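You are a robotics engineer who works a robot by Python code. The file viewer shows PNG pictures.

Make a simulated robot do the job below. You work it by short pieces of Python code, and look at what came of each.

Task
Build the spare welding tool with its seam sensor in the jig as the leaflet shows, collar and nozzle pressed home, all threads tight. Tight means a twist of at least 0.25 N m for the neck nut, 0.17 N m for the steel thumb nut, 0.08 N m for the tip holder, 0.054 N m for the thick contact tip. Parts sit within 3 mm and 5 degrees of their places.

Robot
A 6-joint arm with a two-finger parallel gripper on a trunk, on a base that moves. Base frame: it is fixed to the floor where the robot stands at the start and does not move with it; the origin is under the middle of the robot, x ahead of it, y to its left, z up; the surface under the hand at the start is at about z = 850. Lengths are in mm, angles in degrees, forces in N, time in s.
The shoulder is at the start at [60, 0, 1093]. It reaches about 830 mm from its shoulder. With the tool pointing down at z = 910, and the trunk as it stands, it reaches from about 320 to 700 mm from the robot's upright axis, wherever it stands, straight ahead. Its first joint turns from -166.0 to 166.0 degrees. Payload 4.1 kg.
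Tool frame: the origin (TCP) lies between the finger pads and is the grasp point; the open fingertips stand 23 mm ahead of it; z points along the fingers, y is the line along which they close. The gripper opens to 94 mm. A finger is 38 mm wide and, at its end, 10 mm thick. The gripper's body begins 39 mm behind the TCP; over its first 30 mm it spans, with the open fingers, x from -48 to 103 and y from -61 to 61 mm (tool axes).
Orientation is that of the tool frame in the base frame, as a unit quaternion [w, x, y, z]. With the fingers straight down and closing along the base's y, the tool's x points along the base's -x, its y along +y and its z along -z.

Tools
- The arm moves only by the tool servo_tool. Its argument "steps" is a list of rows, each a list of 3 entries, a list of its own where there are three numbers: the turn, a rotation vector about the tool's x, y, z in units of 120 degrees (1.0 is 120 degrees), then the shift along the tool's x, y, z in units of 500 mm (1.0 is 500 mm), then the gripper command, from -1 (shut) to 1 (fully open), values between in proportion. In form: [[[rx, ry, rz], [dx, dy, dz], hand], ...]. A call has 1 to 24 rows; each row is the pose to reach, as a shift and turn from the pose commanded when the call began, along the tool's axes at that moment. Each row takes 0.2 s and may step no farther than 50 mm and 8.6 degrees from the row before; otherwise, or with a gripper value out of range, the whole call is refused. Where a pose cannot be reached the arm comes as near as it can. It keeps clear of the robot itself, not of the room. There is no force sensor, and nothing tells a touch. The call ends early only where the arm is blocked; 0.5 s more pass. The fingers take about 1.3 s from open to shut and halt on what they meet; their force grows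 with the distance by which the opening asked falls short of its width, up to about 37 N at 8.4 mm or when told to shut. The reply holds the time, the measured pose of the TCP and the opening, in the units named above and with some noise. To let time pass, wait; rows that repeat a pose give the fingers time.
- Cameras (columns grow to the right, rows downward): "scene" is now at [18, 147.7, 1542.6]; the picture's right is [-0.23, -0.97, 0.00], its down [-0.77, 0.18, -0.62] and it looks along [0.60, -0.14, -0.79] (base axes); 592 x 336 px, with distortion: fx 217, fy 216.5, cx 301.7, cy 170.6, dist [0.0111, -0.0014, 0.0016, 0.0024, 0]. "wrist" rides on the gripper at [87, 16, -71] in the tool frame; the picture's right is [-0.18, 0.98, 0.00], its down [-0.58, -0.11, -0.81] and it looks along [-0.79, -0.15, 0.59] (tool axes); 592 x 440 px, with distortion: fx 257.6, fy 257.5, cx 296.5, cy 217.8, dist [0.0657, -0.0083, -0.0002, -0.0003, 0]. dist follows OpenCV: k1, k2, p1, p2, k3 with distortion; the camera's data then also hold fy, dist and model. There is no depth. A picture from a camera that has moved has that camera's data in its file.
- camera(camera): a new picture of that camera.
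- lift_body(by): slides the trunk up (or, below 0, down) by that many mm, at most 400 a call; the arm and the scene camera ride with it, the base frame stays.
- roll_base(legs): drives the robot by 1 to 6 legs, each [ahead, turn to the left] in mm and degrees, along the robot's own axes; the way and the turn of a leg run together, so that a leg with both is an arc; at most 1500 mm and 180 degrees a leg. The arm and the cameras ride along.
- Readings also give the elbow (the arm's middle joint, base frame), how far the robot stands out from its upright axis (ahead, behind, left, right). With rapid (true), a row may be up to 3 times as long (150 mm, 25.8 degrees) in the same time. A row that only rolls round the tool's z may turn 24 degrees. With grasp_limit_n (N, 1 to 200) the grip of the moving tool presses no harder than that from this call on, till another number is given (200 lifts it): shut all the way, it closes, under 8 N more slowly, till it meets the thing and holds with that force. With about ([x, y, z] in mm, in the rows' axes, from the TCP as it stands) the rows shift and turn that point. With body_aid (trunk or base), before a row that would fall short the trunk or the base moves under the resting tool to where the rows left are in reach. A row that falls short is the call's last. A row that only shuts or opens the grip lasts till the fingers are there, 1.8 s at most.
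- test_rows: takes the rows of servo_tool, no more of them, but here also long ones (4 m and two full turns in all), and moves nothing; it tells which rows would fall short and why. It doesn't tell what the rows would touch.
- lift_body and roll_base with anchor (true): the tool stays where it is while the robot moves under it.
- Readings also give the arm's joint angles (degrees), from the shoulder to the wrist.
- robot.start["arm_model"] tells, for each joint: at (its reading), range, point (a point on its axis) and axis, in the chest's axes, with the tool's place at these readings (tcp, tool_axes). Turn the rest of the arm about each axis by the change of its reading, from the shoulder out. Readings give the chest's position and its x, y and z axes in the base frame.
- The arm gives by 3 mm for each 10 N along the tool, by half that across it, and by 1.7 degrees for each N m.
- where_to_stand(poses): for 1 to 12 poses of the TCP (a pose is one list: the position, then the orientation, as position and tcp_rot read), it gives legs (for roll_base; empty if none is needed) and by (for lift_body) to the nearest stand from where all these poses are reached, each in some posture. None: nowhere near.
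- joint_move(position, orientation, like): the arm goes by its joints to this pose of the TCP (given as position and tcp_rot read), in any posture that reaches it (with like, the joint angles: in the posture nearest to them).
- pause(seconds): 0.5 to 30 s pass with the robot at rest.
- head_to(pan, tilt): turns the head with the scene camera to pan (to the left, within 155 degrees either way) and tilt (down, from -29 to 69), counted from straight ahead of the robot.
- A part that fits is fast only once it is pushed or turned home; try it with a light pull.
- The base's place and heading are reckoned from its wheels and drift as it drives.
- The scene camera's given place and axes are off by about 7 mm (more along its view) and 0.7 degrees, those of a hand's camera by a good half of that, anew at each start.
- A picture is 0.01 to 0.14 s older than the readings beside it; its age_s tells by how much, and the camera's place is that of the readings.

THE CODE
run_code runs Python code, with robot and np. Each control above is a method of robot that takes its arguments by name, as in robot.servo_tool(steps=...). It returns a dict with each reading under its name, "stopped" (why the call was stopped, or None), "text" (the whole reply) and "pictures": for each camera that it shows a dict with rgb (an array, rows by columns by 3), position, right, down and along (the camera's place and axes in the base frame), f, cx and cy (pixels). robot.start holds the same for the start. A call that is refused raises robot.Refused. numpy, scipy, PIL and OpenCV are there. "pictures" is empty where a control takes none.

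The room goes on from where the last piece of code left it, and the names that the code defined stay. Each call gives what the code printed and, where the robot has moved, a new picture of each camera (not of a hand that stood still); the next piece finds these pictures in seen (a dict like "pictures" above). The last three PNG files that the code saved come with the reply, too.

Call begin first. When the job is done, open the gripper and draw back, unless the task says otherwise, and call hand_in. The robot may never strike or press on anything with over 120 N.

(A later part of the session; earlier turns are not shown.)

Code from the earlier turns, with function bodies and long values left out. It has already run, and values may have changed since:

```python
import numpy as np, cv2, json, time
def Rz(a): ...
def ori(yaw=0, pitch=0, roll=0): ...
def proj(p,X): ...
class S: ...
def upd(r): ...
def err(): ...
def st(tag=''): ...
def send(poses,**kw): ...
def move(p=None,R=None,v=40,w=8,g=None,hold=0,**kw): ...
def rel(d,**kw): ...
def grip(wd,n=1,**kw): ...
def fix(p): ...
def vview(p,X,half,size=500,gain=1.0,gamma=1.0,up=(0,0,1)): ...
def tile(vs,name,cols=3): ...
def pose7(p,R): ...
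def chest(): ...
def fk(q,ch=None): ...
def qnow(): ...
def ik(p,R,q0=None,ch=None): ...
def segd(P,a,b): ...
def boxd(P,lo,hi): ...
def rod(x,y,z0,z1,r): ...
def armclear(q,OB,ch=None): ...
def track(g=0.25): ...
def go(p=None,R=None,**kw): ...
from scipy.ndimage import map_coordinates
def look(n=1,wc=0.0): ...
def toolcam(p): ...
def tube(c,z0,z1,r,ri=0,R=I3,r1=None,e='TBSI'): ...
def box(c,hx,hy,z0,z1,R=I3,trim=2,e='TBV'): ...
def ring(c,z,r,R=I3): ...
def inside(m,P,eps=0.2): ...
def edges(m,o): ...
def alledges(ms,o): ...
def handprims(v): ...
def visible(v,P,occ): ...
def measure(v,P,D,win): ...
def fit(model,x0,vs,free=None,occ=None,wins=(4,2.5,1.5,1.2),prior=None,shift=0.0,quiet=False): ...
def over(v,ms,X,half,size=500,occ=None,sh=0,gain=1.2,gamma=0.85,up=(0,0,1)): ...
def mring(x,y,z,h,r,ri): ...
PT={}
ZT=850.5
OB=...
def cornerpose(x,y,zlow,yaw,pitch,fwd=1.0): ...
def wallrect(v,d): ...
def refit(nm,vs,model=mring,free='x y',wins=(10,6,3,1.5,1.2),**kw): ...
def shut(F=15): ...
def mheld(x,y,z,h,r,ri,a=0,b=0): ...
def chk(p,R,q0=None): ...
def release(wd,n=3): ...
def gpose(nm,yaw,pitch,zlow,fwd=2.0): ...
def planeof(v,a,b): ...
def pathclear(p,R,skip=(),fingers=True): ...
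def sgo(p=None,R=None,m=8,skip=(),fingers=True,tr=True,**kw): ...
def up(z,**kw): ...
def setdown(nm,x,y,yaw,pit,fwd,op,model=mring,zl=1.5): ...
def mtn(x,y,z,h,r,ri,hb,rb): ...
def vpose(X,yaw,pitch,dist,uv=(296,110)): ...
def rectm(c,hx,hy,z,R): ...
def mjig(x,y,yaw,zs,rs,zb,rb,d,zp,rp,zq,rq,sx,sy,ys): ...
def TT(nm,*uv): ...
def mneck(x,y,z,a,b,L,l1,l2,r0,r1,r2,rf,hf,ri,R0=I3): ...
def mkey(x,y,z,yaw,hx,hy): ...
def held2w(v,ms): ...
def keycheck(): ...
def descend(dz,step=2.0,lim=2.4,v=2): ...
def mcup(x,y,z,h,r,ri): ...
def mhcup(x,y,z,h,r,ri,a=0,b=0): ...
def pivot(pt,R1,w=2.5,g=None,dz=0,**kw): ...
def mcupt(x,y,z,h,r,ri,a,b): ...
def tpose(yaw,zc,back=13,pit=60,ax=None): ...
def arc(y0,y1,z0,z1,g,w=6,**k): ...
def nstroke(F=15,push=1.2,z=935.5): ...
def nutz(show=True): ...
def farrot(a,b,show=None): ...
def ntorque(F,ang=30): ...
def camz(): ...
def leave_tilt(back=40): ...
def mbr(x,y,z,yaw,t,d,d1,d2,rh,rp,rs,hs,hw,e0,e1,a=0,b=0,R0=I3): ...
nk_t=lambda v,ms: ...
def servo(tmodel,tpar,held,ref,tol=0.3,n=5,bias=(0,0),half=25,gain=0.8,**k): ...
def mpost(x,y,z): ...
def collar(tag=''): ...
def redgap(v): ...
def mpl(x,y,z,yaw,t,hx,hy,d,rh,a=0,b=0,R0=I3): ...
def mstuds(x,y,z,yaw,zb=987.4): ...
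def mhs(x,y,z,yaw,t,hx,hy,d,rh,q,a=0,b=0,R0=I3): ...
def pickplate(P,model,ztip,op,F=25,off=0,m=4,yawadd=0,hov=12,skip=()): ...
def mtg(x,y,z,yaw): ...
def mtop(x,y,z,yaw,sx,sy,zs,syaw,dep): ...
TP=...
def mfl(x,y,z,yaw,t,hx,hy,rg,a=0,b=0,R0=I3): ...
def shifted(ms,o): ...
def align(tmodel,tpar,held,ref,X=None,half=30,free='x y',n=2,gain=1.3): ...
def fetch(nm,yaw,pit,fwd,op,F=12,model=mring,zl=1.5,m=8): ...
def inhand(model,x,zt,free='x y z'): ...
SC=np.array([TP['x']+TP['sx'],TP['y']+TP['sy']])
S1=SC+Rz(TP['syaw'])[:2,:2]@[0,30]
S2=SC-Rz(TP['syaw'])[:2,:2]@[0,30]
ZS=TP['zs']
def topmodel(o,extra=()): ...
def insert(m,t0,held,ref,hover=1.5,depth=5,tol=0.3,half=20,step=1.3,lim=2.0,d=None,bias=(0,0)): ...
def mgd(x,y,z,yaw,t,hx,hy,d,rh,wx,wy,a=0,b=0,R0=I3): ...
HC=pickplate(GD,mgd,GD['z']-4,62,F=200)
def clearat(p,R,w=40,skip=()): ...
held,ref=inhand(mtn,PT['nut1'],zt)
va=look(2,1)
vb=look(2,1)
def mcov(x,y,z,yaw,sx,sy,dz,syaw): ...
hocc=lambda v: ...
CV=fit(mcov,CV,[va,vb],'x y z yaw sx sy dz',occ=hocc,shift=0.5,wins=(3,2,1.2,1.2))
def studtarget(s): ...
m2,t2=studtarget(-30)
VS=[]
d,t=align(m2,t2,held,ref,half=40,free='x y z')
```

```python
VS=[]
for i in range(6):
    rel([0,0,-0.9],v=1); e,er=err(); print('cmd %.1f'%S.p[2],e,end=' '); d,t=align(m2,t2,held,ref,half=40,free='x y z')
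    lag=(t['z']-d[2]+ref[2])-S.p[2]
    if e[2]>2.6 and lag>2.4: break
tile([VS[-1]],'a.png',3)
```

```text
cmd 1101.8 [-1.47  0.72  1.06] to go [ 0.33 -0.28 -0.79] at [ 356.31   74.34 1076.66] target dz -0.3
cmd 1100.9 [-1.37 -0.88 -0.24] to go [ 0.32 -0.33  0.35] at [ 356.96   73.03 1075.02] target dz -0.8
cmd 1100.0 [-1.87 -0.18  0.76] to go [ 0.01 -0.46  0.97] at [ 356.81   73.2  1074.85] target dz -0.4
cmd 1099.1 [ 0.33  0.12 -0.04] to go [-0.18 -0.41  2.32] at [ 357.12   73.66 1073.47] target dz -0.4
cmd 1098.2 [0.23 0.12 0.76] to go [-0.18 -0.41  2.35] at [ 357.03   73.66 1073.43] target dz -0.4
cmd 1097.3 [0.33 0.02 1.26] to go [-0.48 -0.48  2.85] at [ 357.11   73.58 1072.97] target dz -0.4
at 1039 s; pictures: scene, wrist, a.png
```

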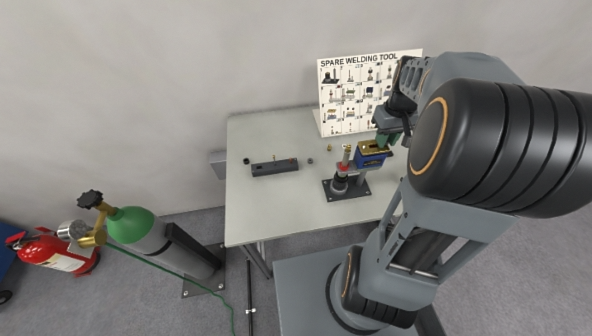

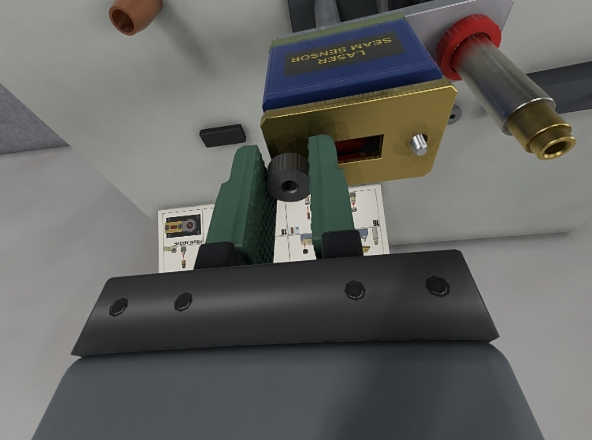

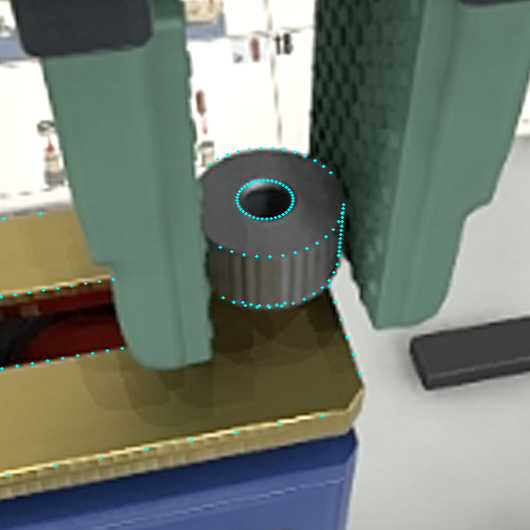

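```python
VS=[]
def yawof(R=None):
    R=S.R if R is None else R; return np.degrees(np.arctan2(-R[1,0],-R[0,0]))
def rollby(a,dz=0,off=(0,0),w=8,g=None):
    g=S.g if g is None else g; n=int(np.ceil(abs(a)/w)); o=np.array([off[0],off[1],0.]); c=S.p+S.R@o; ps=[]
    for k in range(1,n+1):
        R=Rz(a*k/n)@S.R; ps.append((c-R@o+[0,0,dz*k/n],R,g))
    return send(ps)
def nutpos(m,t0,x0,half=40,n=2):
    v=look(n,0); mn=mtn(**x0)
    t=fit(m,t0,[v],'x y z',occ=mn,wins=(3,2,1.2),prior=dict(x=(t0['x'],1.0),y=(t0['y'],1.0),z=(t0['z'],0.35)),quiet=True)
    x=fit(mtn,dict(x0,x=t['x'],y=t['y'],z=x0['z']+t['z']-t0['z']),[v],'x y z',wins=(3,2,1.2,1.2),prior=dict(x=(t['x'],.15),y=(t['y'],.15)),quiet=True)
    VS.append(over(v,m(**t)+mtn(**x),[t['x'],t['y'],t['z']],half,400,gain=1.3,gamma=.8))
    print('nut dz %.2f dxy %.2f %.2f | tcp-stud'%(x['z']-t['z'],x['x']-t['x'],x['y']-t['y']),v['tp']-[t['x'],t['y'],t['z']]); return x['z']-t['z'],v['tp']-[t['x'],t['y'],t['z']]
rel([0,0,-0.7],v=1); print(err()); d,t=align(m2,t2,held,ref,half=40,free='x y z')
N1=dict(PT['nut1'],x=t2['x'],y=t2['y'],z=t2['z']-2.9)
nutpos(m2,t2,N1)
for k in range(2):
    rollby(-85,-0.2,off=(0.6,0)); st(); nutpos(m2,t2,N1)
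tile(VS[1:],'a.png',3)
```

```text
(array([ 0.63, -1.18,  3.06]), array([ 0.09, -0.02,  0.02]))
to go [-0.34 -0.38  2.68] at [ 357.31   72.95 1073.51] target dz -0.0
nut dz -2.48 dxy -0.02 0.01 | tcp-stud [ 1.13  0.15 23.06]
 t 1042.0 cmd [ 357.79   73.13 1096.44] meas [ 356.9   72.3 1098.9] e [-0.89 -0.83  2.46] eR [-0.18 -0.15 -0.07] w 21.2 j [26.7, 3.4, 0.0, 113.6, -0.2, 63.0, 59.4]
nut dz -2.35 dxy -0.40 0.02 | tcp-stud [-0.49 -1.42 22.5 ]
 t 1044.6 cmd [ 357.1    73.57 1096.24] meas [ 356.1   72.  1097.1] e [-1.   -1.57  0.86] eR [-0.17 -0.22  0.03] w 21.1 j [26.8, 3.0, 0.0, 114.1, -0.1, 62.5, 144.1]
nut dz -2.24 dxy 0.00 -0.26 | tcp-stud [-2.35 -0.35 21.51]
at 1045 s; pictures: scene, wrist, a.png
```

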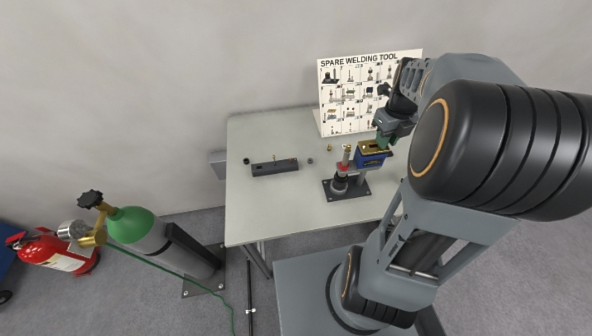

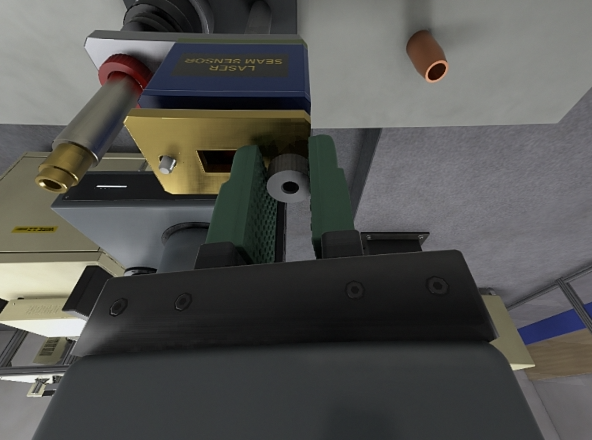

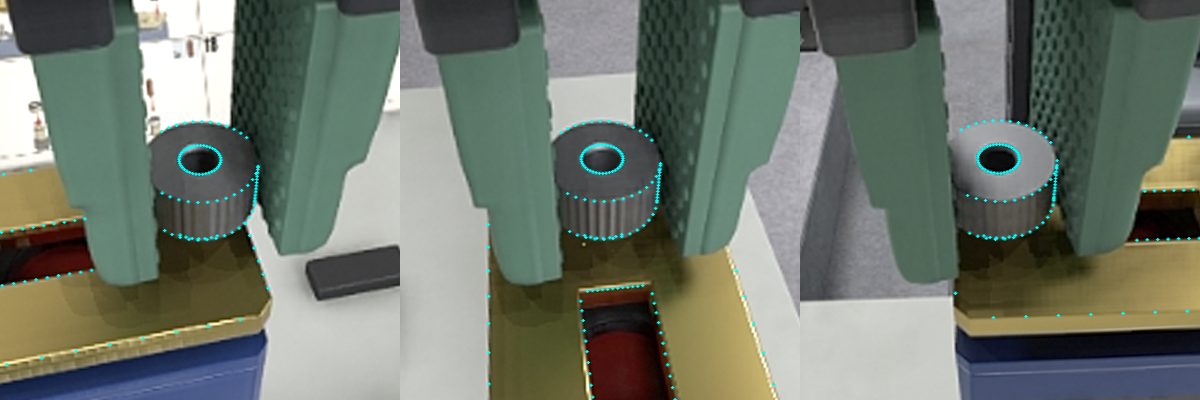

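```python
VS=[]
def backroll(a):
    n=int(np.ceil(abs(a)/22)); return send([(S.p,Rz(a*k/n)@S.R,S.g) for k in range(1,n+1)])
release(30,2); print(yawof())
move([t2['x']-0.2,t2['y']-0.3,ZS-2.4+25.5])
backroll(170); N1['z']=t2['z']-2.4; nutpos(m2,t2,N1); backroll(138); st(); nutpos(m2,t2,N1)
tile(VS,'a.png',3)
```

```text
-164.6318018997338
nut dz -3.01 dxy -0.00 0.18 | tcp-stud [-1.04 -0.05 24.01]
 t 1051.3 cmd [ 357.29   73.53 1099.41] meas [ 357.6   72.6 1100.7] e [ 0.31 -0.93  1.29] eR [-0.18 -0.29  0.38] w 30.3 j [26.7, 3.0, 0.0, 113.7, -0.1, 63.0, -164.1]
nut dz -1.99 dxy -0.06 -0.07 | tcp-stud [-0.21  0.17 24.73]
at 1051 s; pictures: scene, wrist, a.png
```

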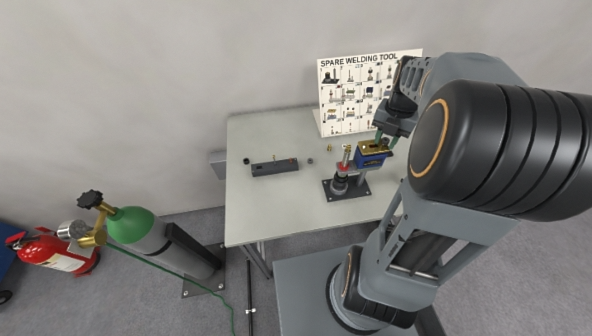

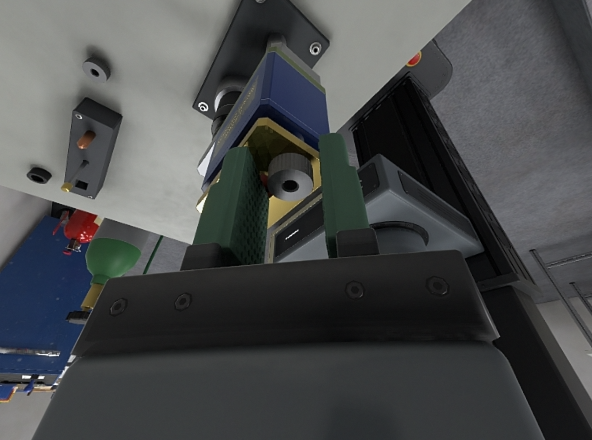

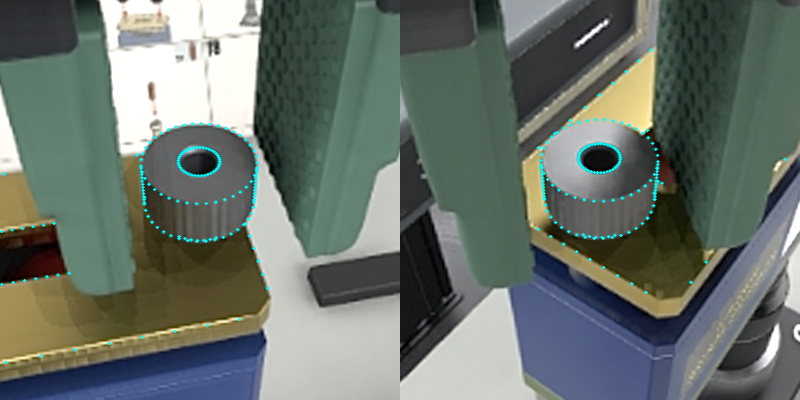

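```python
VS=[]
def stroke(m,t0,N,F=15,push=0.8,dz=-0.9,a=328,zr=25.3,op=30):
    c=S.p.copy(); w=shut(F); rel([0,0,-push]); rollby(-a,dz); e,er=err(); print('w',w,S.w,'e',e,er,end=' ')
    release(op,1); move([c[0],c[1],c[2]+dz]); backroll(a-138); dzn,off=nutpos(m,t0,N); N['z']=t0['z']+dzn; backroll(138); return dzn
for k in range(2): stroke(m2,t2,N1)
st(); tile(VS,'a.png',3)
```

```text
w 21.4 21.4 e [ 0.41 -1.13  2.09] [-0.08  0.14 -0.07] nut dz -3.90 dxy -0.02 0.14 | tcp-stud [ 0.19  0.02 23.11]
w 21.4 21.4 e [ 0.21 -1.43  0.09] [-0.08  0.03 -0.41] nut dz -4.95 dxy -0.00 0.18 | tcp-stud [-0.48  0.13 22.03]
 t 1087.2 cmd [ 357.29   73.53 1097.61] meas [ 357.6   73.1 1097.5] e [ 0.31 -0.43 -0.11] eR [-0.29 -0.25  0.16] w 30.5 j [26.7, 3.1, 0.0, 113.9, -0.2, 62.8, -164.0]
at 1087 s; pictures: scene, wrist, a.png
```

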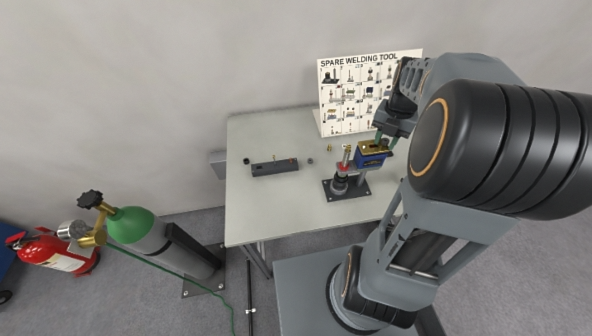

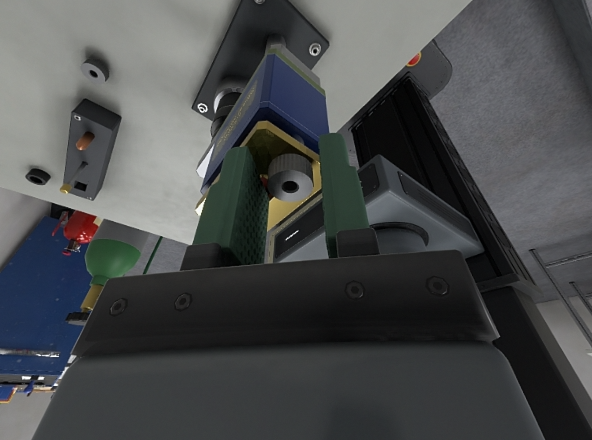

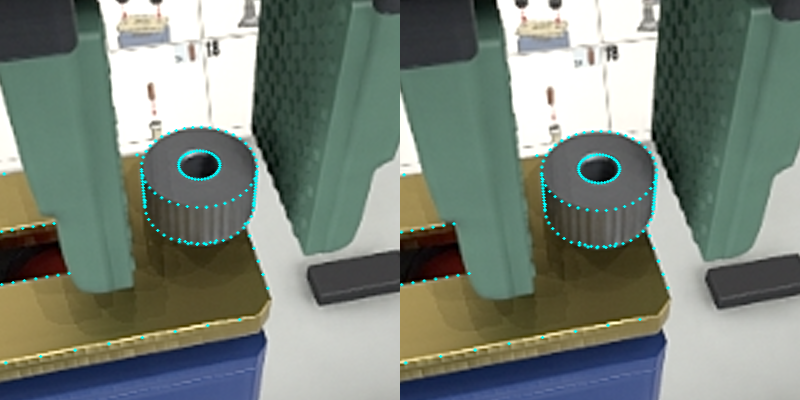

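```python
VS=[]
stroke(m2,t2,N1,push=0.5); stroke(m2,t2,N1,push=0.5,dz=-0.7); stroke(m2,t2,N1,push=0.3,dz=0)
st(); tile(VS,'a.png',3)
```

```text
w 21.2 21.2 e [-0.09 -0.23  0.79] [-0.19  0.15  0.16] nut dz -5.72 dxy -0.03 0.07 | tcp-stud [-0.2   0.25 21.67]
w 20.9 20.4 e [ 0.01 -0.23  0.09] [ 0.04  0.14 -0.07] nut dz -6.64 dxy -0.09 -0.14 | tcp-stud [-0.11  0.13 21.32]
w 20.7 20.8 e [ 0.41 -0.53  0.89] [ 0.15  0.02 -0.07] nut dz -7.36 dxy -0.08 -0.10 | tcp-stud [-0.4   0.59 20.78]
 t 1140.2 cmd [ 357.29   73.53 1096.01] meas [ 355.6   72.9 1095.6] e [-1.69 -0.63 -0.41] eR [-0.1  -0.07  0.05] w 29.8 j [26.8, 3.3, 0.0, 114.0, 0.0, 62.6, -164.0]
at 1140 s; pictures: scene, wrist, a.png
```

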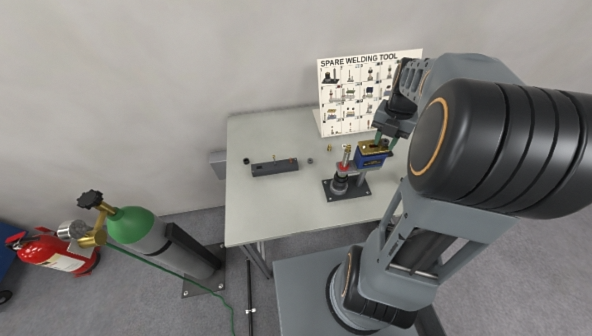

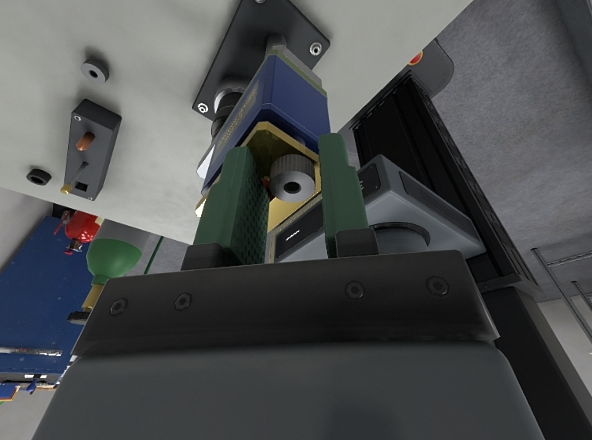

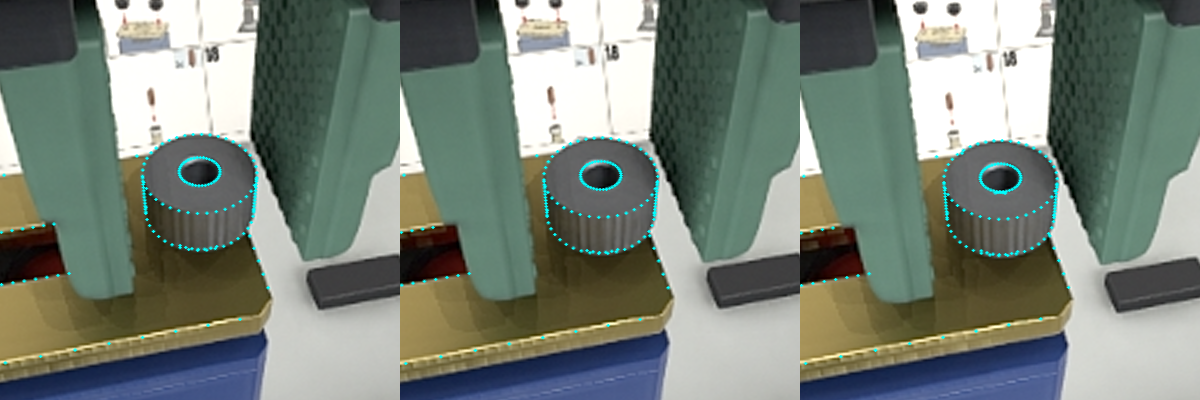

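```python
VS=[]
stroke(m2,t2,N1,push=0.3,dz=-0.4); stroke(m2,t2,N1,push=0.0,dz=0)
st(); tile(VS,'a.png',3)
```

```text
w 20.8 21.3 e [-0.99  0.27  0.09] [-0.32 -0.19  0.05] nut dz -7.72 dxy -0.04 0.04 | tcp-stud [-0.07  0.57 20.02]
w 21.1 21.4 e [ 0.11 -0.53  1.69] [-0.33 -0.3   0.05] nut dz -7.82 dxy -0.04 0.13 | tcp-stud [-0.37  0.42 20.31]
 t 1176.1 cmd [ 357.29   73.53 1095.61] meas [ 355.6   72.9 1095.8] e [-1.69 -0.63  0.19] eR [-0.03 -0.21  0.16] w 30.1 j [26.8, 3.3, 0.0, 114.1, 0.0, 62.4, -164.1]
at 1176 s; pictures: scene, wrist, a.png
```

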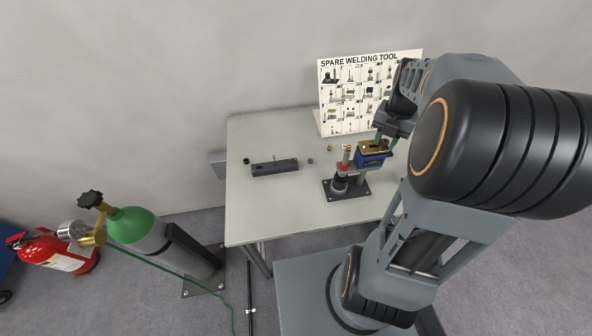

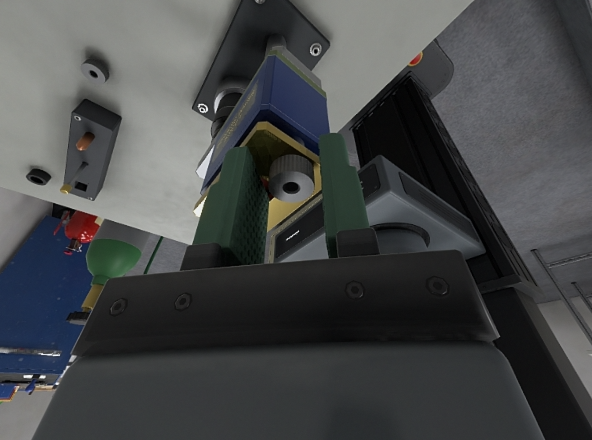

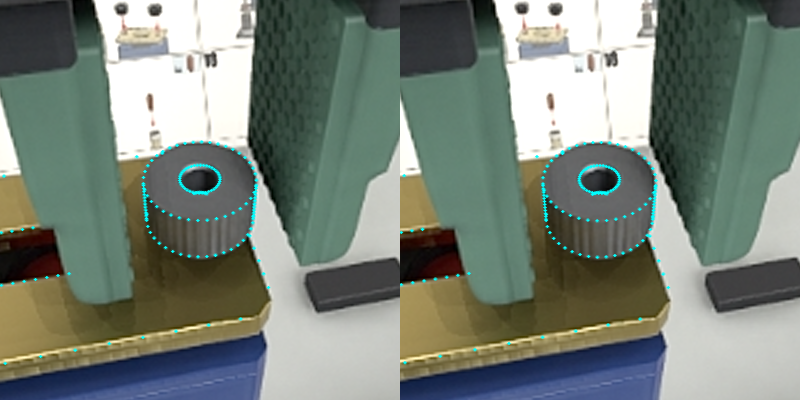

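```python
def knurl(v,x,zs=(5.5,11.5),rr=None,span=45,sh=(0,0)):
    c=np.array([x['x']+sh[0],x['y']+sh[1],x['z']]); o=v['position']; a0=np.degrees(np.arctan2(o[1]-c[1],o[0]-c[0])); A=a0+np.arange(-span,span+.1,0.5)
    Z=np.linspace(zs[0],zs[1],12); r=x['r'] if rr is None else rr
    P=c+np.stack([r*np.cos(np.radians(A))[None]+0*Z[:,None],r*np.sin(np.radians(A))[None]+0*Z[:,None],Z[:,None]+0*A[None]],-1)
    uv=proj(v,P); g=map_coordinates(v['rgb'].mean(2),[uv[...,1],uv[...,0]],order=3).mean(0)
    return A,g
def kphase(A,g,N):
    h=(g-np.polyval(np.polyfit(A-A.mean(),g,3),A-A.mean()))*np.hanning(len(A)); z=(h*np.exp(-1j*N*np.radians(A))).sum()/len(A)
    return -np.degrees(np.angle(z))/N,abs(z)
def klook(x):
    v=look(2,0); y=fit(mtn,x,[v],'x y',wins=(3,2,1.2),quiet=True); return knurl(v,y,span=36),v
backroll(-95); (A,g),v=klook(N1)
print([(N,round(kphase(A,g,N)[1],2)) for N in range(14,50,2)])
shut(200); KS=[]
for k in range(8):
    rollby(-4,w=2); (A,g),v=klook(N1); KS.append((A,g,yawof()))
NK=max(range(14,50),key=lambda N:sum(kphase(A,g,N)[1] for A,g,_ in KS)); print(NK,[(round(y),np.round(kphase(A,g,NK),1).tolist()) for A,g,y in KS]); st()
```

```text
[(14, np.float64(0.36)), (16, np.float64(0.26)), (18, np.float64(0.16)), (20, np.float64(0.18)), (22, np.float64(0.31)), (24, np.float64(0.48)), (26, np.float64(0.68)), (28, np.float64(0.88)), (30, np.float64(0.99)), (32, np.float64(0.96)), (34, np.float64(0.81)), (36, np.float64(0.62)), (38, np.float64(0.55)), (40, np.float64(0.63)), (42, np.float64(0.72)), (44, np.float64(0.69)), (46, np.float64(0.56)), (48, np.float64(0.36))]
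31 [(44, [-4.9, 1.2]), (40, [4.6, 1.5]), (36, [1.0, 1.6]), (32, [-2.9, 1.7]), (28, [5.2, 1.5]), (24, [-0.2, 1.6]), (20, [-3.5, 1.6]), (16, [3.7, 1.6])]
 t 1184.6 cmd [ 357.29   73.53 1095.61] meas [ 357.1   72.8 1097. ] e [-0.19 -0.73  1.39] eR [-0.26  0.05  0.65] w 20.7 j [26.5, 3.3, 0.0, 113.9, -0.3, 62.7, -37.2]
at 1185 s; pictures: scene, wrist
```

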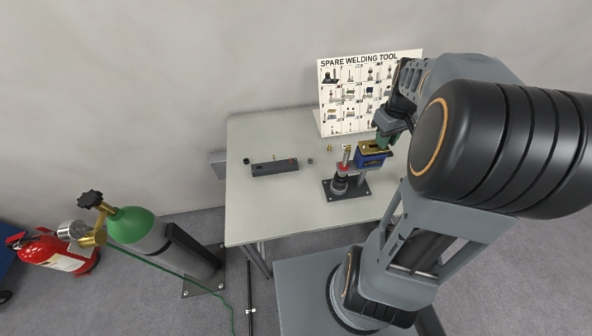

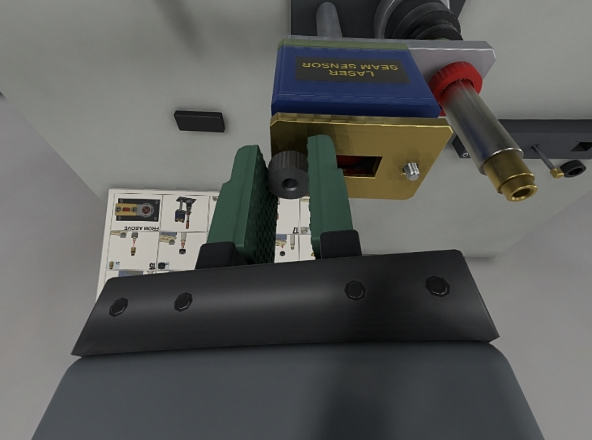

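```python
KS=[]
for k in range(20):
    rollby(-4,w=2); (A,g),v=klook(N1); KS.append((A,g,yawof(),err()[1][2]))
def kshow(KS,N=30):
    ph=np.array([kphase(A,g,N)[0] for A,g,*_ in KS]); ph=np.unwrap(ph,period=360/N)
    print(' '.join('%d:%.1f(%.1f|%.1f)'%(k[2],p,kphase(k[0],k[1],N)[1],k[3]) for k,p in zip(KS,ph)))
kshow(KS); st()
```

```text
12:5.1(1.6|0.4) 8:0.7(1.7|0.6) 4:-3.4(1.8|0.8) 0:-7.3(1.6|0.5) -3:-8.6(1.8|0.7) -7:-7.5(1.3|0.6) -11:-6.3(1.8|0.5) -15:-6.5(2.0|0.6) -19:-4.6(1.7|0.4) -23:-4.3(2.2|0.3) -27:-2.6(1.7|0.3) -31:-1.4(2.4|0.4) -35:-0.9(2.5|0.4) -39:0.3(2.3|0.5) -43:0.4(2.5|0.6) -47:1.5(2.3|0.5) -51:2.0(2.4|0.1) -55:1.8(2.2|0.3) -59:2.3(1.9|0.8) -63:2.3(2.2|0.7)
 t 1198.2 cmd [ 357.29   73.53 1095.61] meas [ 357.6   73.4 1096.2] e [ 0.31 -0.13  0.59] eR [-0.29  0.04  0.7 ] w 20.4 j [26.6, 3.3, 0.0, 113.9, -0.2, 62.8, 42.6]
at 1198 s; pictures: scene, wrist
```

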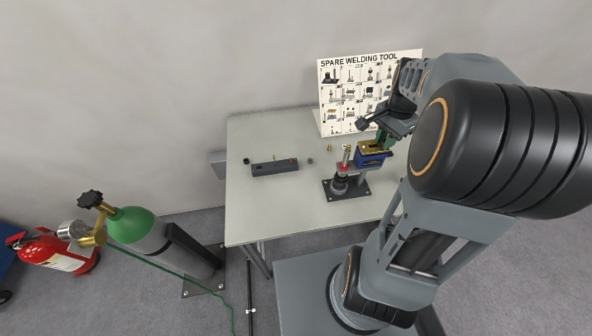

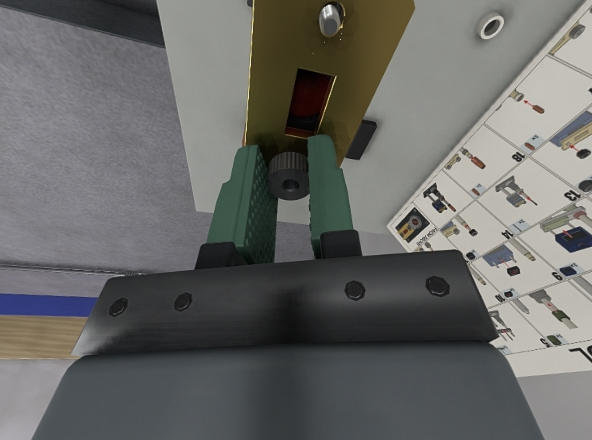

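```python
rollby(-30,w=3); a=look(); e0=np.mean([ (upd(robot.pause(seconds=0.5)),err()[1])[1] for _ in range(4)],0); a2=look(); release(32,3); b=look(); e1=np.mean([ (upd(robot.pause(seconds=0.5)),err()[1])[1] for _ in range(4)],0)
print(e0,e1); farrot(a,b); farrot(a2,b)
rel([0,0,45],v=10); st()
```

```text
[-0.03  0.03  0.55] [-0.27  0.12  0.07]
spring-back rot [ 0.03 -0.07 -0.6 ] shift [ 0.44 -0.12 -0.28] n 94 mad 0.081 => torque z 0.354
spring-back rot [-0.09 -0.04 -0.51] shift [ 1.19 -0.05 -0.89] n 101 mad 0.039 => torque z 0.302
 t 1207.3 cmd [ 357.29   73.53 1140.61] meas [ 357.    73.6 1141.8] e [-0.29  0.07  1.19] eR [-0.19  0.04  0.07] w 31.6 j [26.7, 0.9, 0.0, 108.7, -0.1, 70.4, 73.2]
at 1207 s; pictures: scene, wrist
```

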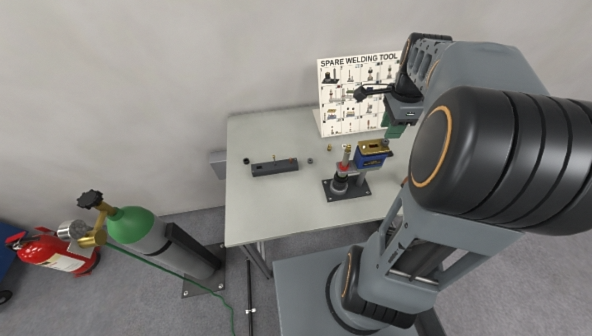

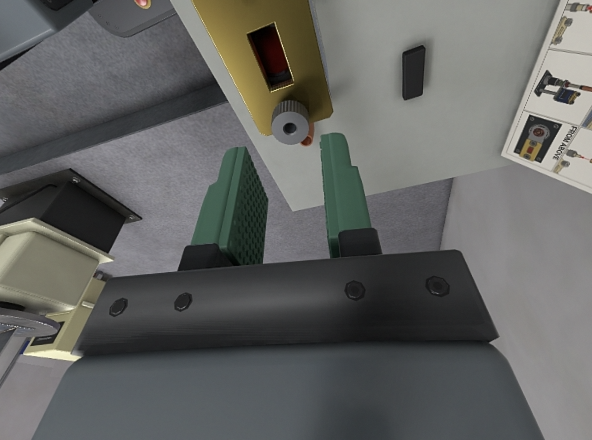

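```python
OB['n1']=np.array([[t2['x'],t2['y'],1076,12.]])
for yaw in (-90,-60,-30,0,30,60,90):
    print(yaw,[clearat(np.array([478,265,ZT+z]),ori(yaw))[:2] for z in (25,70,130,200)])
up(1150); sgo([478,265,1150],ori(-20)); grip(40); sgo([478,265,ZT+80],ori(-20)); v=look(1,1)
x=refit('nut2',[v],mtn); tile([over(v,mtn(**x),[x['x'],x['y'],ZT+6],40,500)],'a.png')
```

```text
-90 [(0.0, (14, 'tip', 'cam')), (0.0, (42, 'liner', 'cam')), (0.0, (62, 'br', 'body')), (0.0, (68, 'neck', 'body'))]
-60 [(0.0, (13, 'tip', 'cam')), (0.0, (38, 'liner', 'cam')), (0.0, (75, 'br', 'body')), (0.0, (83, 'neck', 'body'))]
-30 [(0.0, (5, 'tip', 'body')), (0.0, (50, 'tip', 'body')), (0.0, (63, 'br', 'body')), (0.0, (70, 'neck', 'body'))]
0 [(0.0, (9, 'tip', 'body')), (0.0, (50, 'tip', 'body')), (0.0, (70, 'neck', 'cam')), (0.0, (72, 'neck', 'cam'))]
30 [(0.0, (7, 'tip', 'body')), (0.0, (20, 'br', 'cam')), (0.0, (38, 'neck', 'cam')), (0.0, (41, 'neck', 'cam'))]
60 [(0.0, (8, 'tip', 'body')), (0.0, (18, 'br', 'cam')), (0.0, (33, 'neck', 'cam')), (0.0, (36, 'neck', 'cam'))]
90 [(32.9, (17, 'tip', 'body')), (36.9, (42, 'tip', 'body')), (42.2, (59, 'cov', 'cam')), (47.9, (68, 'neck', 'body'))]
{'x': 481.07, 'y': 264.27} n [123] mad 0.18
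at 1213 s; pictures: scene, wrist, a.png
```

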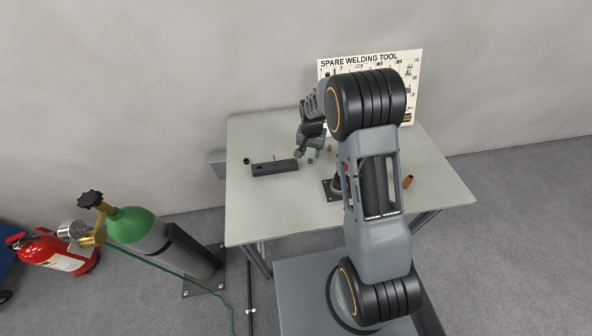

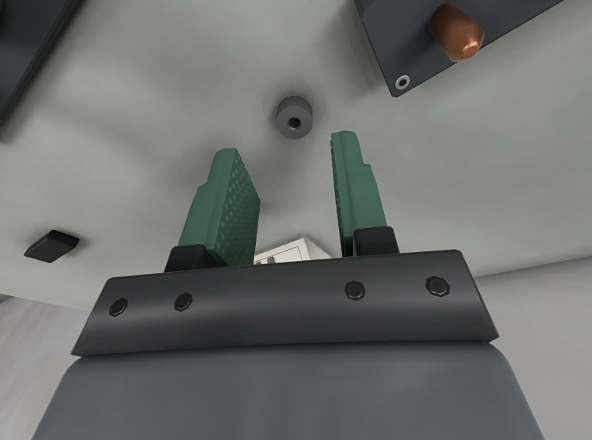

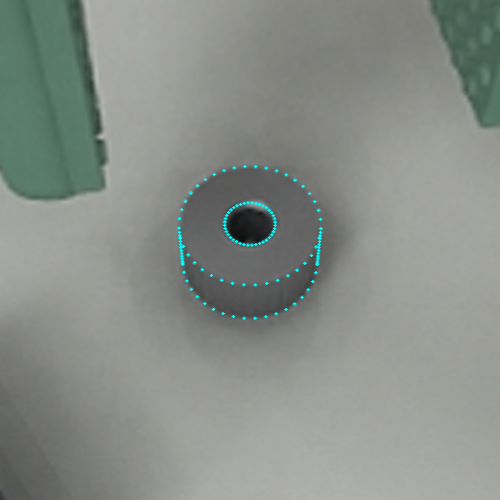

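```python
VS=[]
print(clearat(np.array([481,264.3,ZT+25]),ori(10)))
zt=fetch('nut2',10,0,0,36,F=15,model=mtn,zl=2.0)
held,ref=inhand(mtn,PT['nut2'],zt); print(ref)
up(1150); m1,t1=studtarget(30); sgo([t1['x'],t1['y'],1150],ori(5.4)); sgo([t1['x'],t1['y'],ZS+ref[2]+20],v=20)
va=look(2,1); hocc=lambda v:held2w(v,held+[])+mtn(**N1)
CV=fit(mcov,CV,[va],'x y z yaw sx sy',occ=hocc,wins=(3,2,1.2,1.2),prior=dict(z=(1069.3,.3)))
VS.append(over(va,mcov(**CV),[*S1,1072],45,400,occ=hocc(va)))
tile(VS,'a.png',3)
```

```text
(0.0, (11, 'tip', 'body'), array([-1., 42., 99.,  0., 39., -3.]))
{'x': 480.01, 'y': 265.08} n [119] mad 0.16
{'x': 480.26, 'y': 264.67} n [94] mad 0.11
887.1:(-0.5 -0.9 0.8) 883.1:(0.6 -1.4 -0.2) 879.1:(-0.5 -1.5 0.6) 875.5:(0.4 -0.8 0.6)
width 20.9
width 20.9 zt 25.873409272553204
{'x': -0.24, 'y': 0.12, 'z': 25.77} n [90] mad 0.17
[-0.24  0.12 25.77]
{'x': 353.96, 'y': 104.68, 'z': 1069.33, 'yaw': 4.39, 'sx': 0.43, 'sy': -0.26} n [127] mad 0.17
at 1225 s; pictures: scene, wrist, a.png
```

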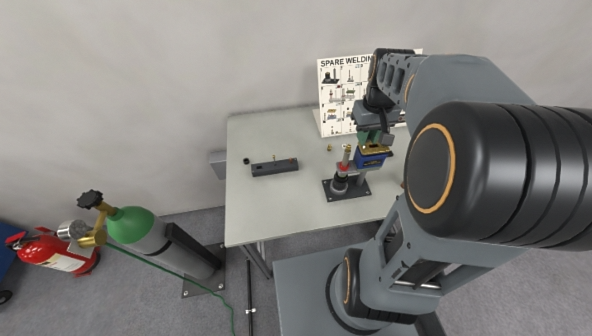

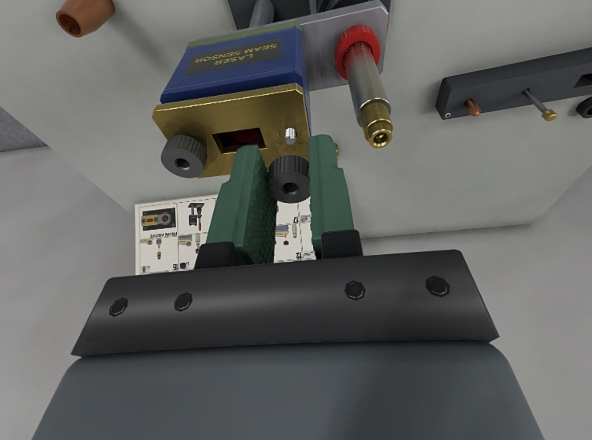

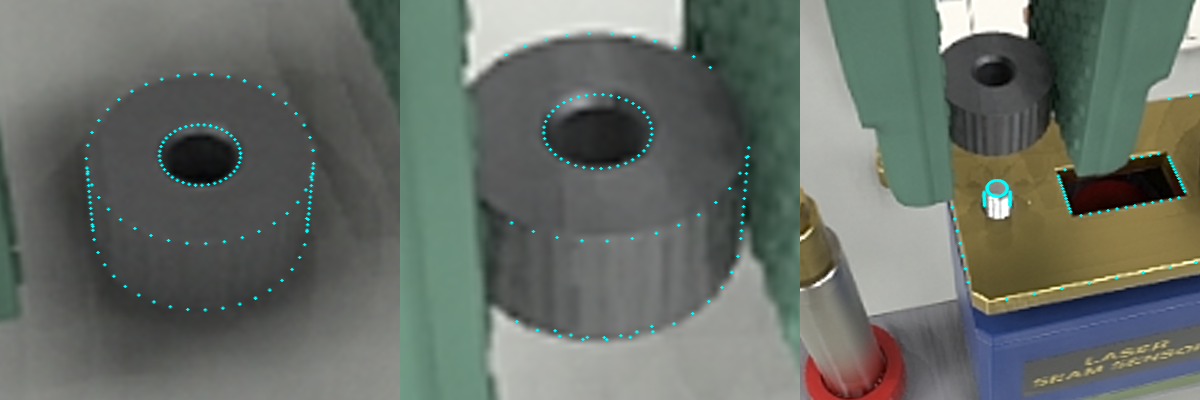

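```python
VS=[]
o=np.array([CV['x']+CV['sx'],CV['y']+CV['sy'],CV['z']+CV['dz']])+Rz(CV['syaw'])@[0,30,0]
N1v=fit(mtn,dict(N1,z=1068.6),[va],'x y',occ=held2w(va,held),wins=(3,2,1.2))
ms=mcov(**CV); ms=ms[:2]+ms[4:]+mtn(**N1v)
m1=shifted(ms,o); t1=dict(x=o[0],y=o[1],z=o[2]); print(t1)
d,t=align(m1,t1,held,ref,half=45,free='x y z')
rel([d[0]*.8,d[1]*.8,d[2]+2],v=4); d,t=servo(m1,t1,held,ref,tol=0.3,n=7,half=45,free='x y z')
for i in range(7):
    rel([0,0,-0.9],v=1); e,er=err(); print('cmd %.1f'%S.p[2],e,end=' '); d,t=align(m1,t1,held,ref,half=45,free='x y z')
    lag=(t['z']-d[2]+ref[2])-S.p[2]
    if (e[2]>2.0 and lag>2.0 and d[2]>-1) or d[2]>2.3: break
tile([VS[0],VS[-1]],'a.png',3)
```

```text
{'x': 356.99, 'y': 73.52} n [132] mad 0.23
{'x': np.float64(351.5139408807459), 'y': np.float64(134.2783505697593), 'z': np.float64(1076.0245796494485)}
to go [ -0.78  -0.39 -20.12] at [ 352.34  135.03 1096.21] target dz 0.1
to go [-0.6  -0.37 -2.01] at [ 351.45  133.28 1078.38] target dz 0.3
to go [-0.4   0.6  -1.92] at [ 351.87  133.28 1078.15] target dz 0.2
to go [ 0.77  0.55 -1.68] at [ 350.77  133.57 1078.44] target dz 0.7
to go [-0.27 -0.4  -2.32] at [ 351.27  134.59 1079.29] target dz 0.9
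to go [-0.51 -0.41 -2.22] at [ 351.35  134.69 1079.23] target dz 1.0
to go [ 0.76  0.57 -1.97] at [ 350.45  133.57 1078.19] target dz 0.2
to go [-0.73 -0.48 -1.7 ] at [ 351.04  133.78 1077.85] target dz 0.1
cmd 1102.9 [-0.14  0.35  0.06] to go [-0.5  -0.43 -0.65] at [ 351.96  133.92 1077.4 ] target dz 0.7
cmd 1102.0 [-0.14  0.45  0.96] to go [-0.48 -0.49 -0.61] at [ 351.95  133.97 1077.39] target dz 0.8
cmd 1101.1 [0.16 0.05 0.76] to go [-0.44 -0.53  0.54] at [ 351.36  134.5  1076.08] target dz 0.6
cmd 1100.2 [-0.14  0.45  0.56] to go [ 0.08 -0.33  1.32] at [ 351.09  134.65 1075.42] target dz 0.7
cmd 1099.3 [ 0.16 -0.45 -0.14] to go [-0.55  0.66  2.2 ] at [ 351.84  133.52 1073.97] target dz 0.1
cmd 1098.4 [ 0.86 -0.15  0.26] to go [-0.63  0.65  3.48] at [ 352.22  133.95 1072.71] target dz 0.2
at 1232 s; pictures: scene, wrist, a.png
```

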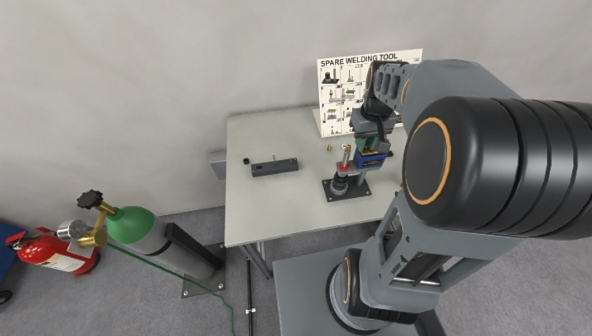

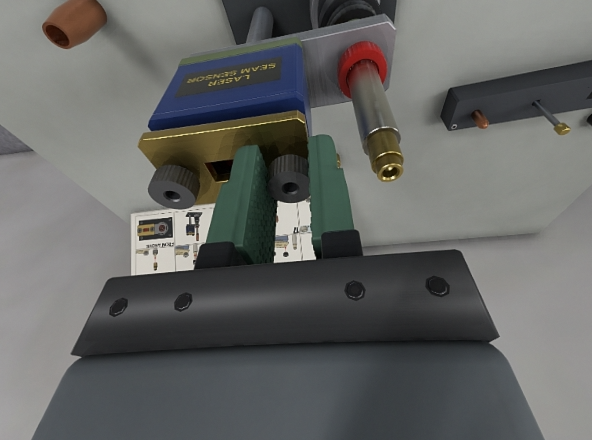

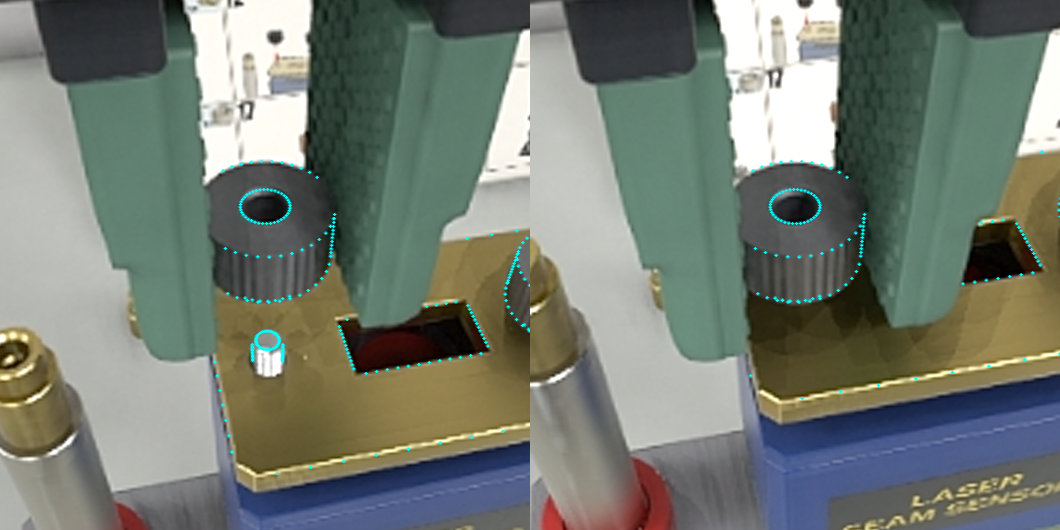

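```python
VS=[]; st()
N2=dict(PT['nut2'],x=t1['x'],y=t1['y'],z=t1['z']-3.0)
rel([0,0,-0.7]); rollby(-180,-0.5); st(); release(30,2)
move([t1['x']-0.2,t1['y']-0.3,1097.9]); backroll(180); dzn,off=nutpos(m1,t1,N2); N2['z']=t1['z']+dzn; backroll(138); st()
for k in range(2): stroke(m1,t1,N2,push=0.6,a=318)
tile(VS,'a.png',3)
```

```text
t 1231.8 cmd [ 350.94  133.95 1098.44] meas [ 351.8  133.8 1098.7] e [ 0.86 -0.15  0.26] eR [ 0.01 -0.13 -0.2 ] w 20.9 j [17.7, -0.8, 0.0, 118.2, 0.0, 62.4, -16.6]
 t 1237.9 cmd [ 350.94  133.95 1097.24] meas [ 351.4  133.6 1098. ] e [ 0.46 -0.35  0.76] eR [-0.22 -0.23  0.03] w 20.9 j [17.6, -0.7, 0.0, 118.3, -0.2, 62.4, 163.3]
nut dz -3.25 dxy -0.04 -0.37 | tcp-stud [ 0.13 -0.28 21.34]
 t 1244.6 cmd [ 351.31  133.98 1097.9 ] meas [ 351.   133.5 1097.9] e [-0.31 -0.48  0.  ] eR [ 0.15 -0.15  0.03] w 30.1 j [17.8, -0.6, 0.0, 118.2, 0.2, 62.5, -155.0]
w 21.6 21.6 e [ 0.19 -0.08 -0.2 ] [-0.33 -0.34 -0.09] nut dz -4.06 dxy -0.05 -0.36 | tcp-stud [ 0.2   0.35 20.94]
w 20.7 20.7 e [-0.61 -0.78  0.3 ] [-0.22 -0.23  0.14] nut dz -5.09 dxy -0.05 -0.28 | tcp-stud [-0.59 -0.09 19.91]
at 1280 s; pictures: scene, wrist, a.png
```

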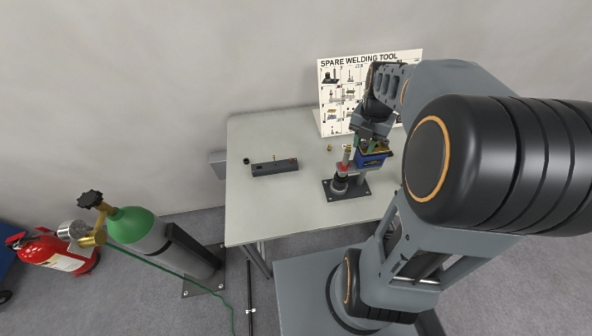

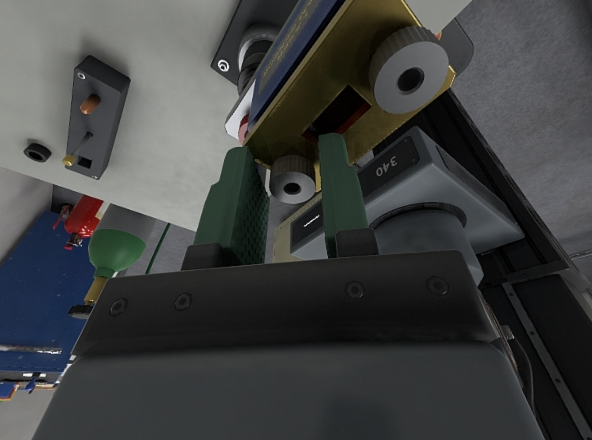

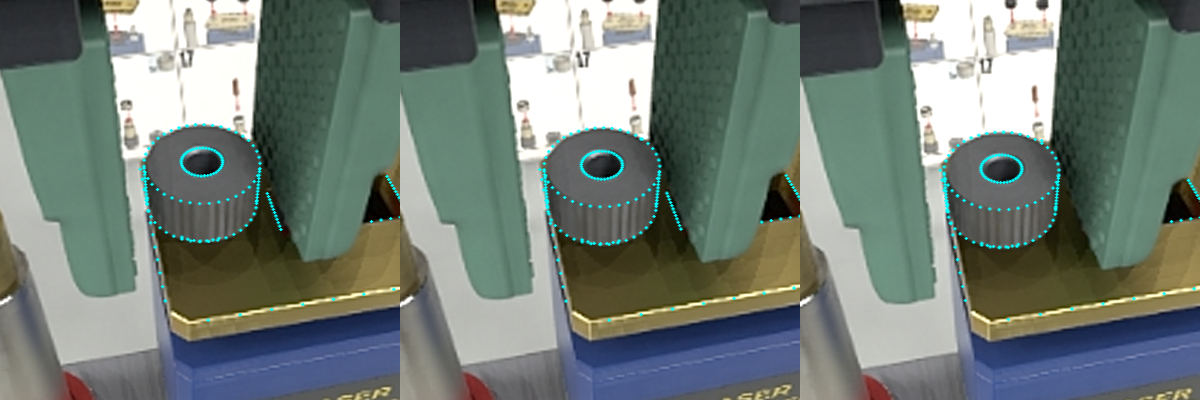

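```python
VS=[]; rel([0,0,0.6])
prev=-5.09
for k in range(5):
    z0=S.p.copy(); dzn=stroke(m1,t1,N2,push=0.3,dz=-0.7,a=318); move([z0[0],z0[1],max(1095.9,z0[2]-0.7)])
    if prev-dzn<0.3: break
    prev=dzn
st(); tile(VS,'a.png',3)
```

```text
w 21.3 21.3 e [-1.01 -0.08  0.9 ] [-0.21 -0.34 -0.31] nut dz -5.88 dxy -0.06 -0.10 | tcp-stud [-0.69  0.43 20.65]
w 21.3 20.7 e [-1.71 -0.88  0.3 ] [-0.1  -0.22  0.14] nut dz -6.82 dxy -0.05 -0.39 | tcp-stud [ 0.15  0.06 19.36]
w 21.4 21.3 e [-1.01 -0.18  0.8 ] [-0.11 -0.11  0.26] nut dz -6.67 dxy -0.05 -0.34 | tcp-stud [-0.03  0.36 19.56]
 t 1334.8 cmd [ 351.31  133.98 1095.9 ] meas [ 351.5  134.3 1096.5] e [0.19 0.32 0.6 ] eR [-0.03  0.03  0.03] w 29.8 j [17.7, -0.5, 0.0, 118.4, 0.1, 62.2, -154.6]
at 1335 s; pictures: scene, wrist, a.png
```

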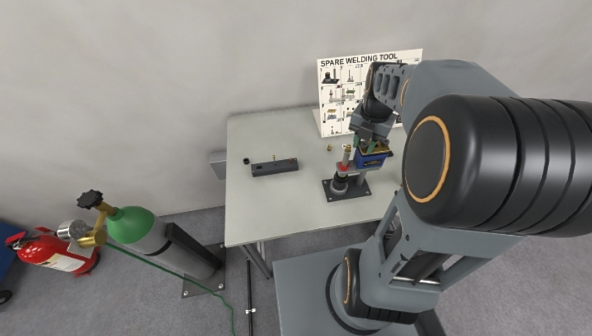

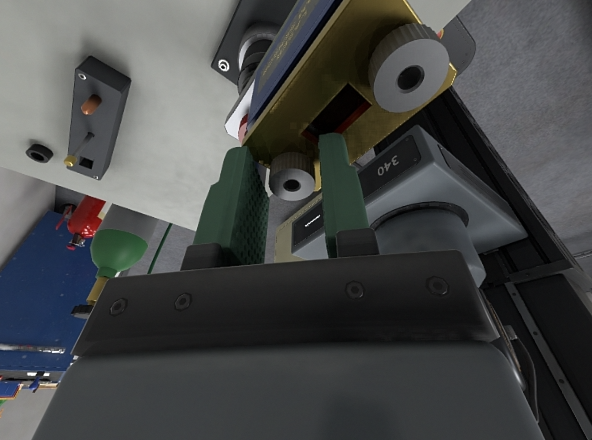

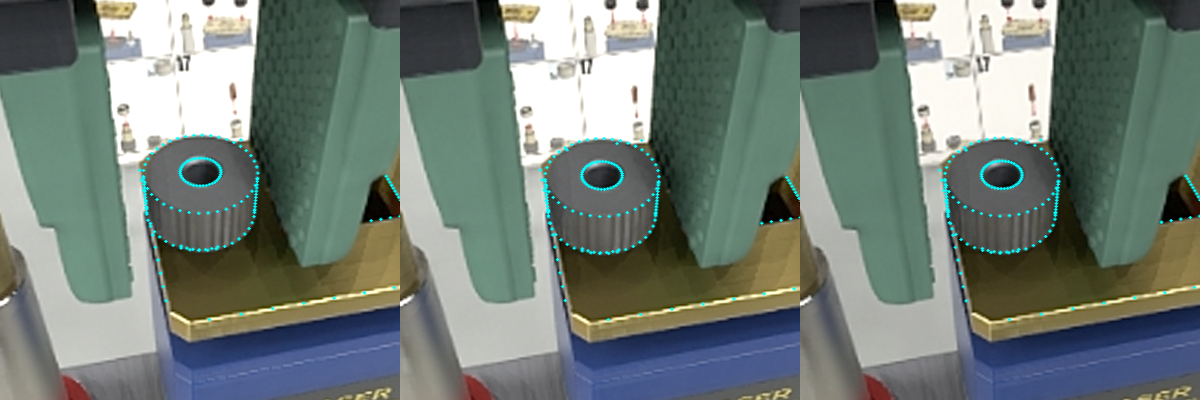

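```python
backroll(-45); shut(200); KS=[]
for k in range(32):
    rollby(-4,w=2); (A,g),v=klook(N2); KS.append((A,g,yawof(),err()[1][2]))
kshow(KS); st()
print([(N,round(sum(kphase(A,g,N)[1] for A,g,*_ in KS),1)) for N in range(20,44,2)])
```

```text
94:-4.8(0.6|0.6) 90:-8.7(0.5|0.6) 86:-12.2(0.5|0.5) 82:-16.4(0.6|0.5) 78:-16.3(1.5|0.6) 74:-20.4(1.9|0.2) 70:-24.4(1.9|0.5) 66:-28.7(2.1|0.6) 62:-33.1(2.0|0.4) 58:-36.9(1.8|0.5) 54:-41.5(1.5|0.5) 50:-44.7(1.5|0.6) 46:-49.4(1.4|0.8) 42:-54.2(1.6|0.5) 38:-58.2(1.8|0.7) 34:-62.4(1.7|0.6) 30:-62.9(1.9|0.4) 26:-63.7(2.0|0.5) 22:-63.5(1.9|0.5) 18:-62.8(1.8|0.3) 14:-62.4(1.8|0.5) 10:-62.3(1.9|0.5) 6:-62.1(1.6|0.6) 2:-63.0(1.7|0.6) -1:-65.7(1.9|0.6) -5:-67.3(1.9|0.5) -9:-68.1(1.3|0.5) -13:-67.8(1.8|0.5) -17:-67.1(2.0|0.5) -21:-67.1(1.6|0.3) -25:-65.7(2.2|0.5) -29:-65.8(1.9|0.2)
 t 1360.6 cmd [ 351.31  133.98 1095.9 ] meas [ 350.4  132.8 1096.4] e [-0.91 -1.18  0.5 ] eR [-0.15 -0.22  0.21] w 20.7 j [17.7, -0.6, 0.0, 118.4, -0.1, 62.0, 18.0]
[(20, np.float64(8.4)), (22, np.float64(8.2)), (24, np.float64(11.0)), (26, np.float64(21.3)), (28, np.float64(36.9)), (30, np.float64(52.0)), (32, np.float64(60.2)), (34, np.float64(57.8)), (36, np.float64(47.1)), (38, np.float64(39.6)), (40, np.float64(41.9)), (42, np.float64(40.2))]
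at 1361 s; pictures: scene, wrist
```

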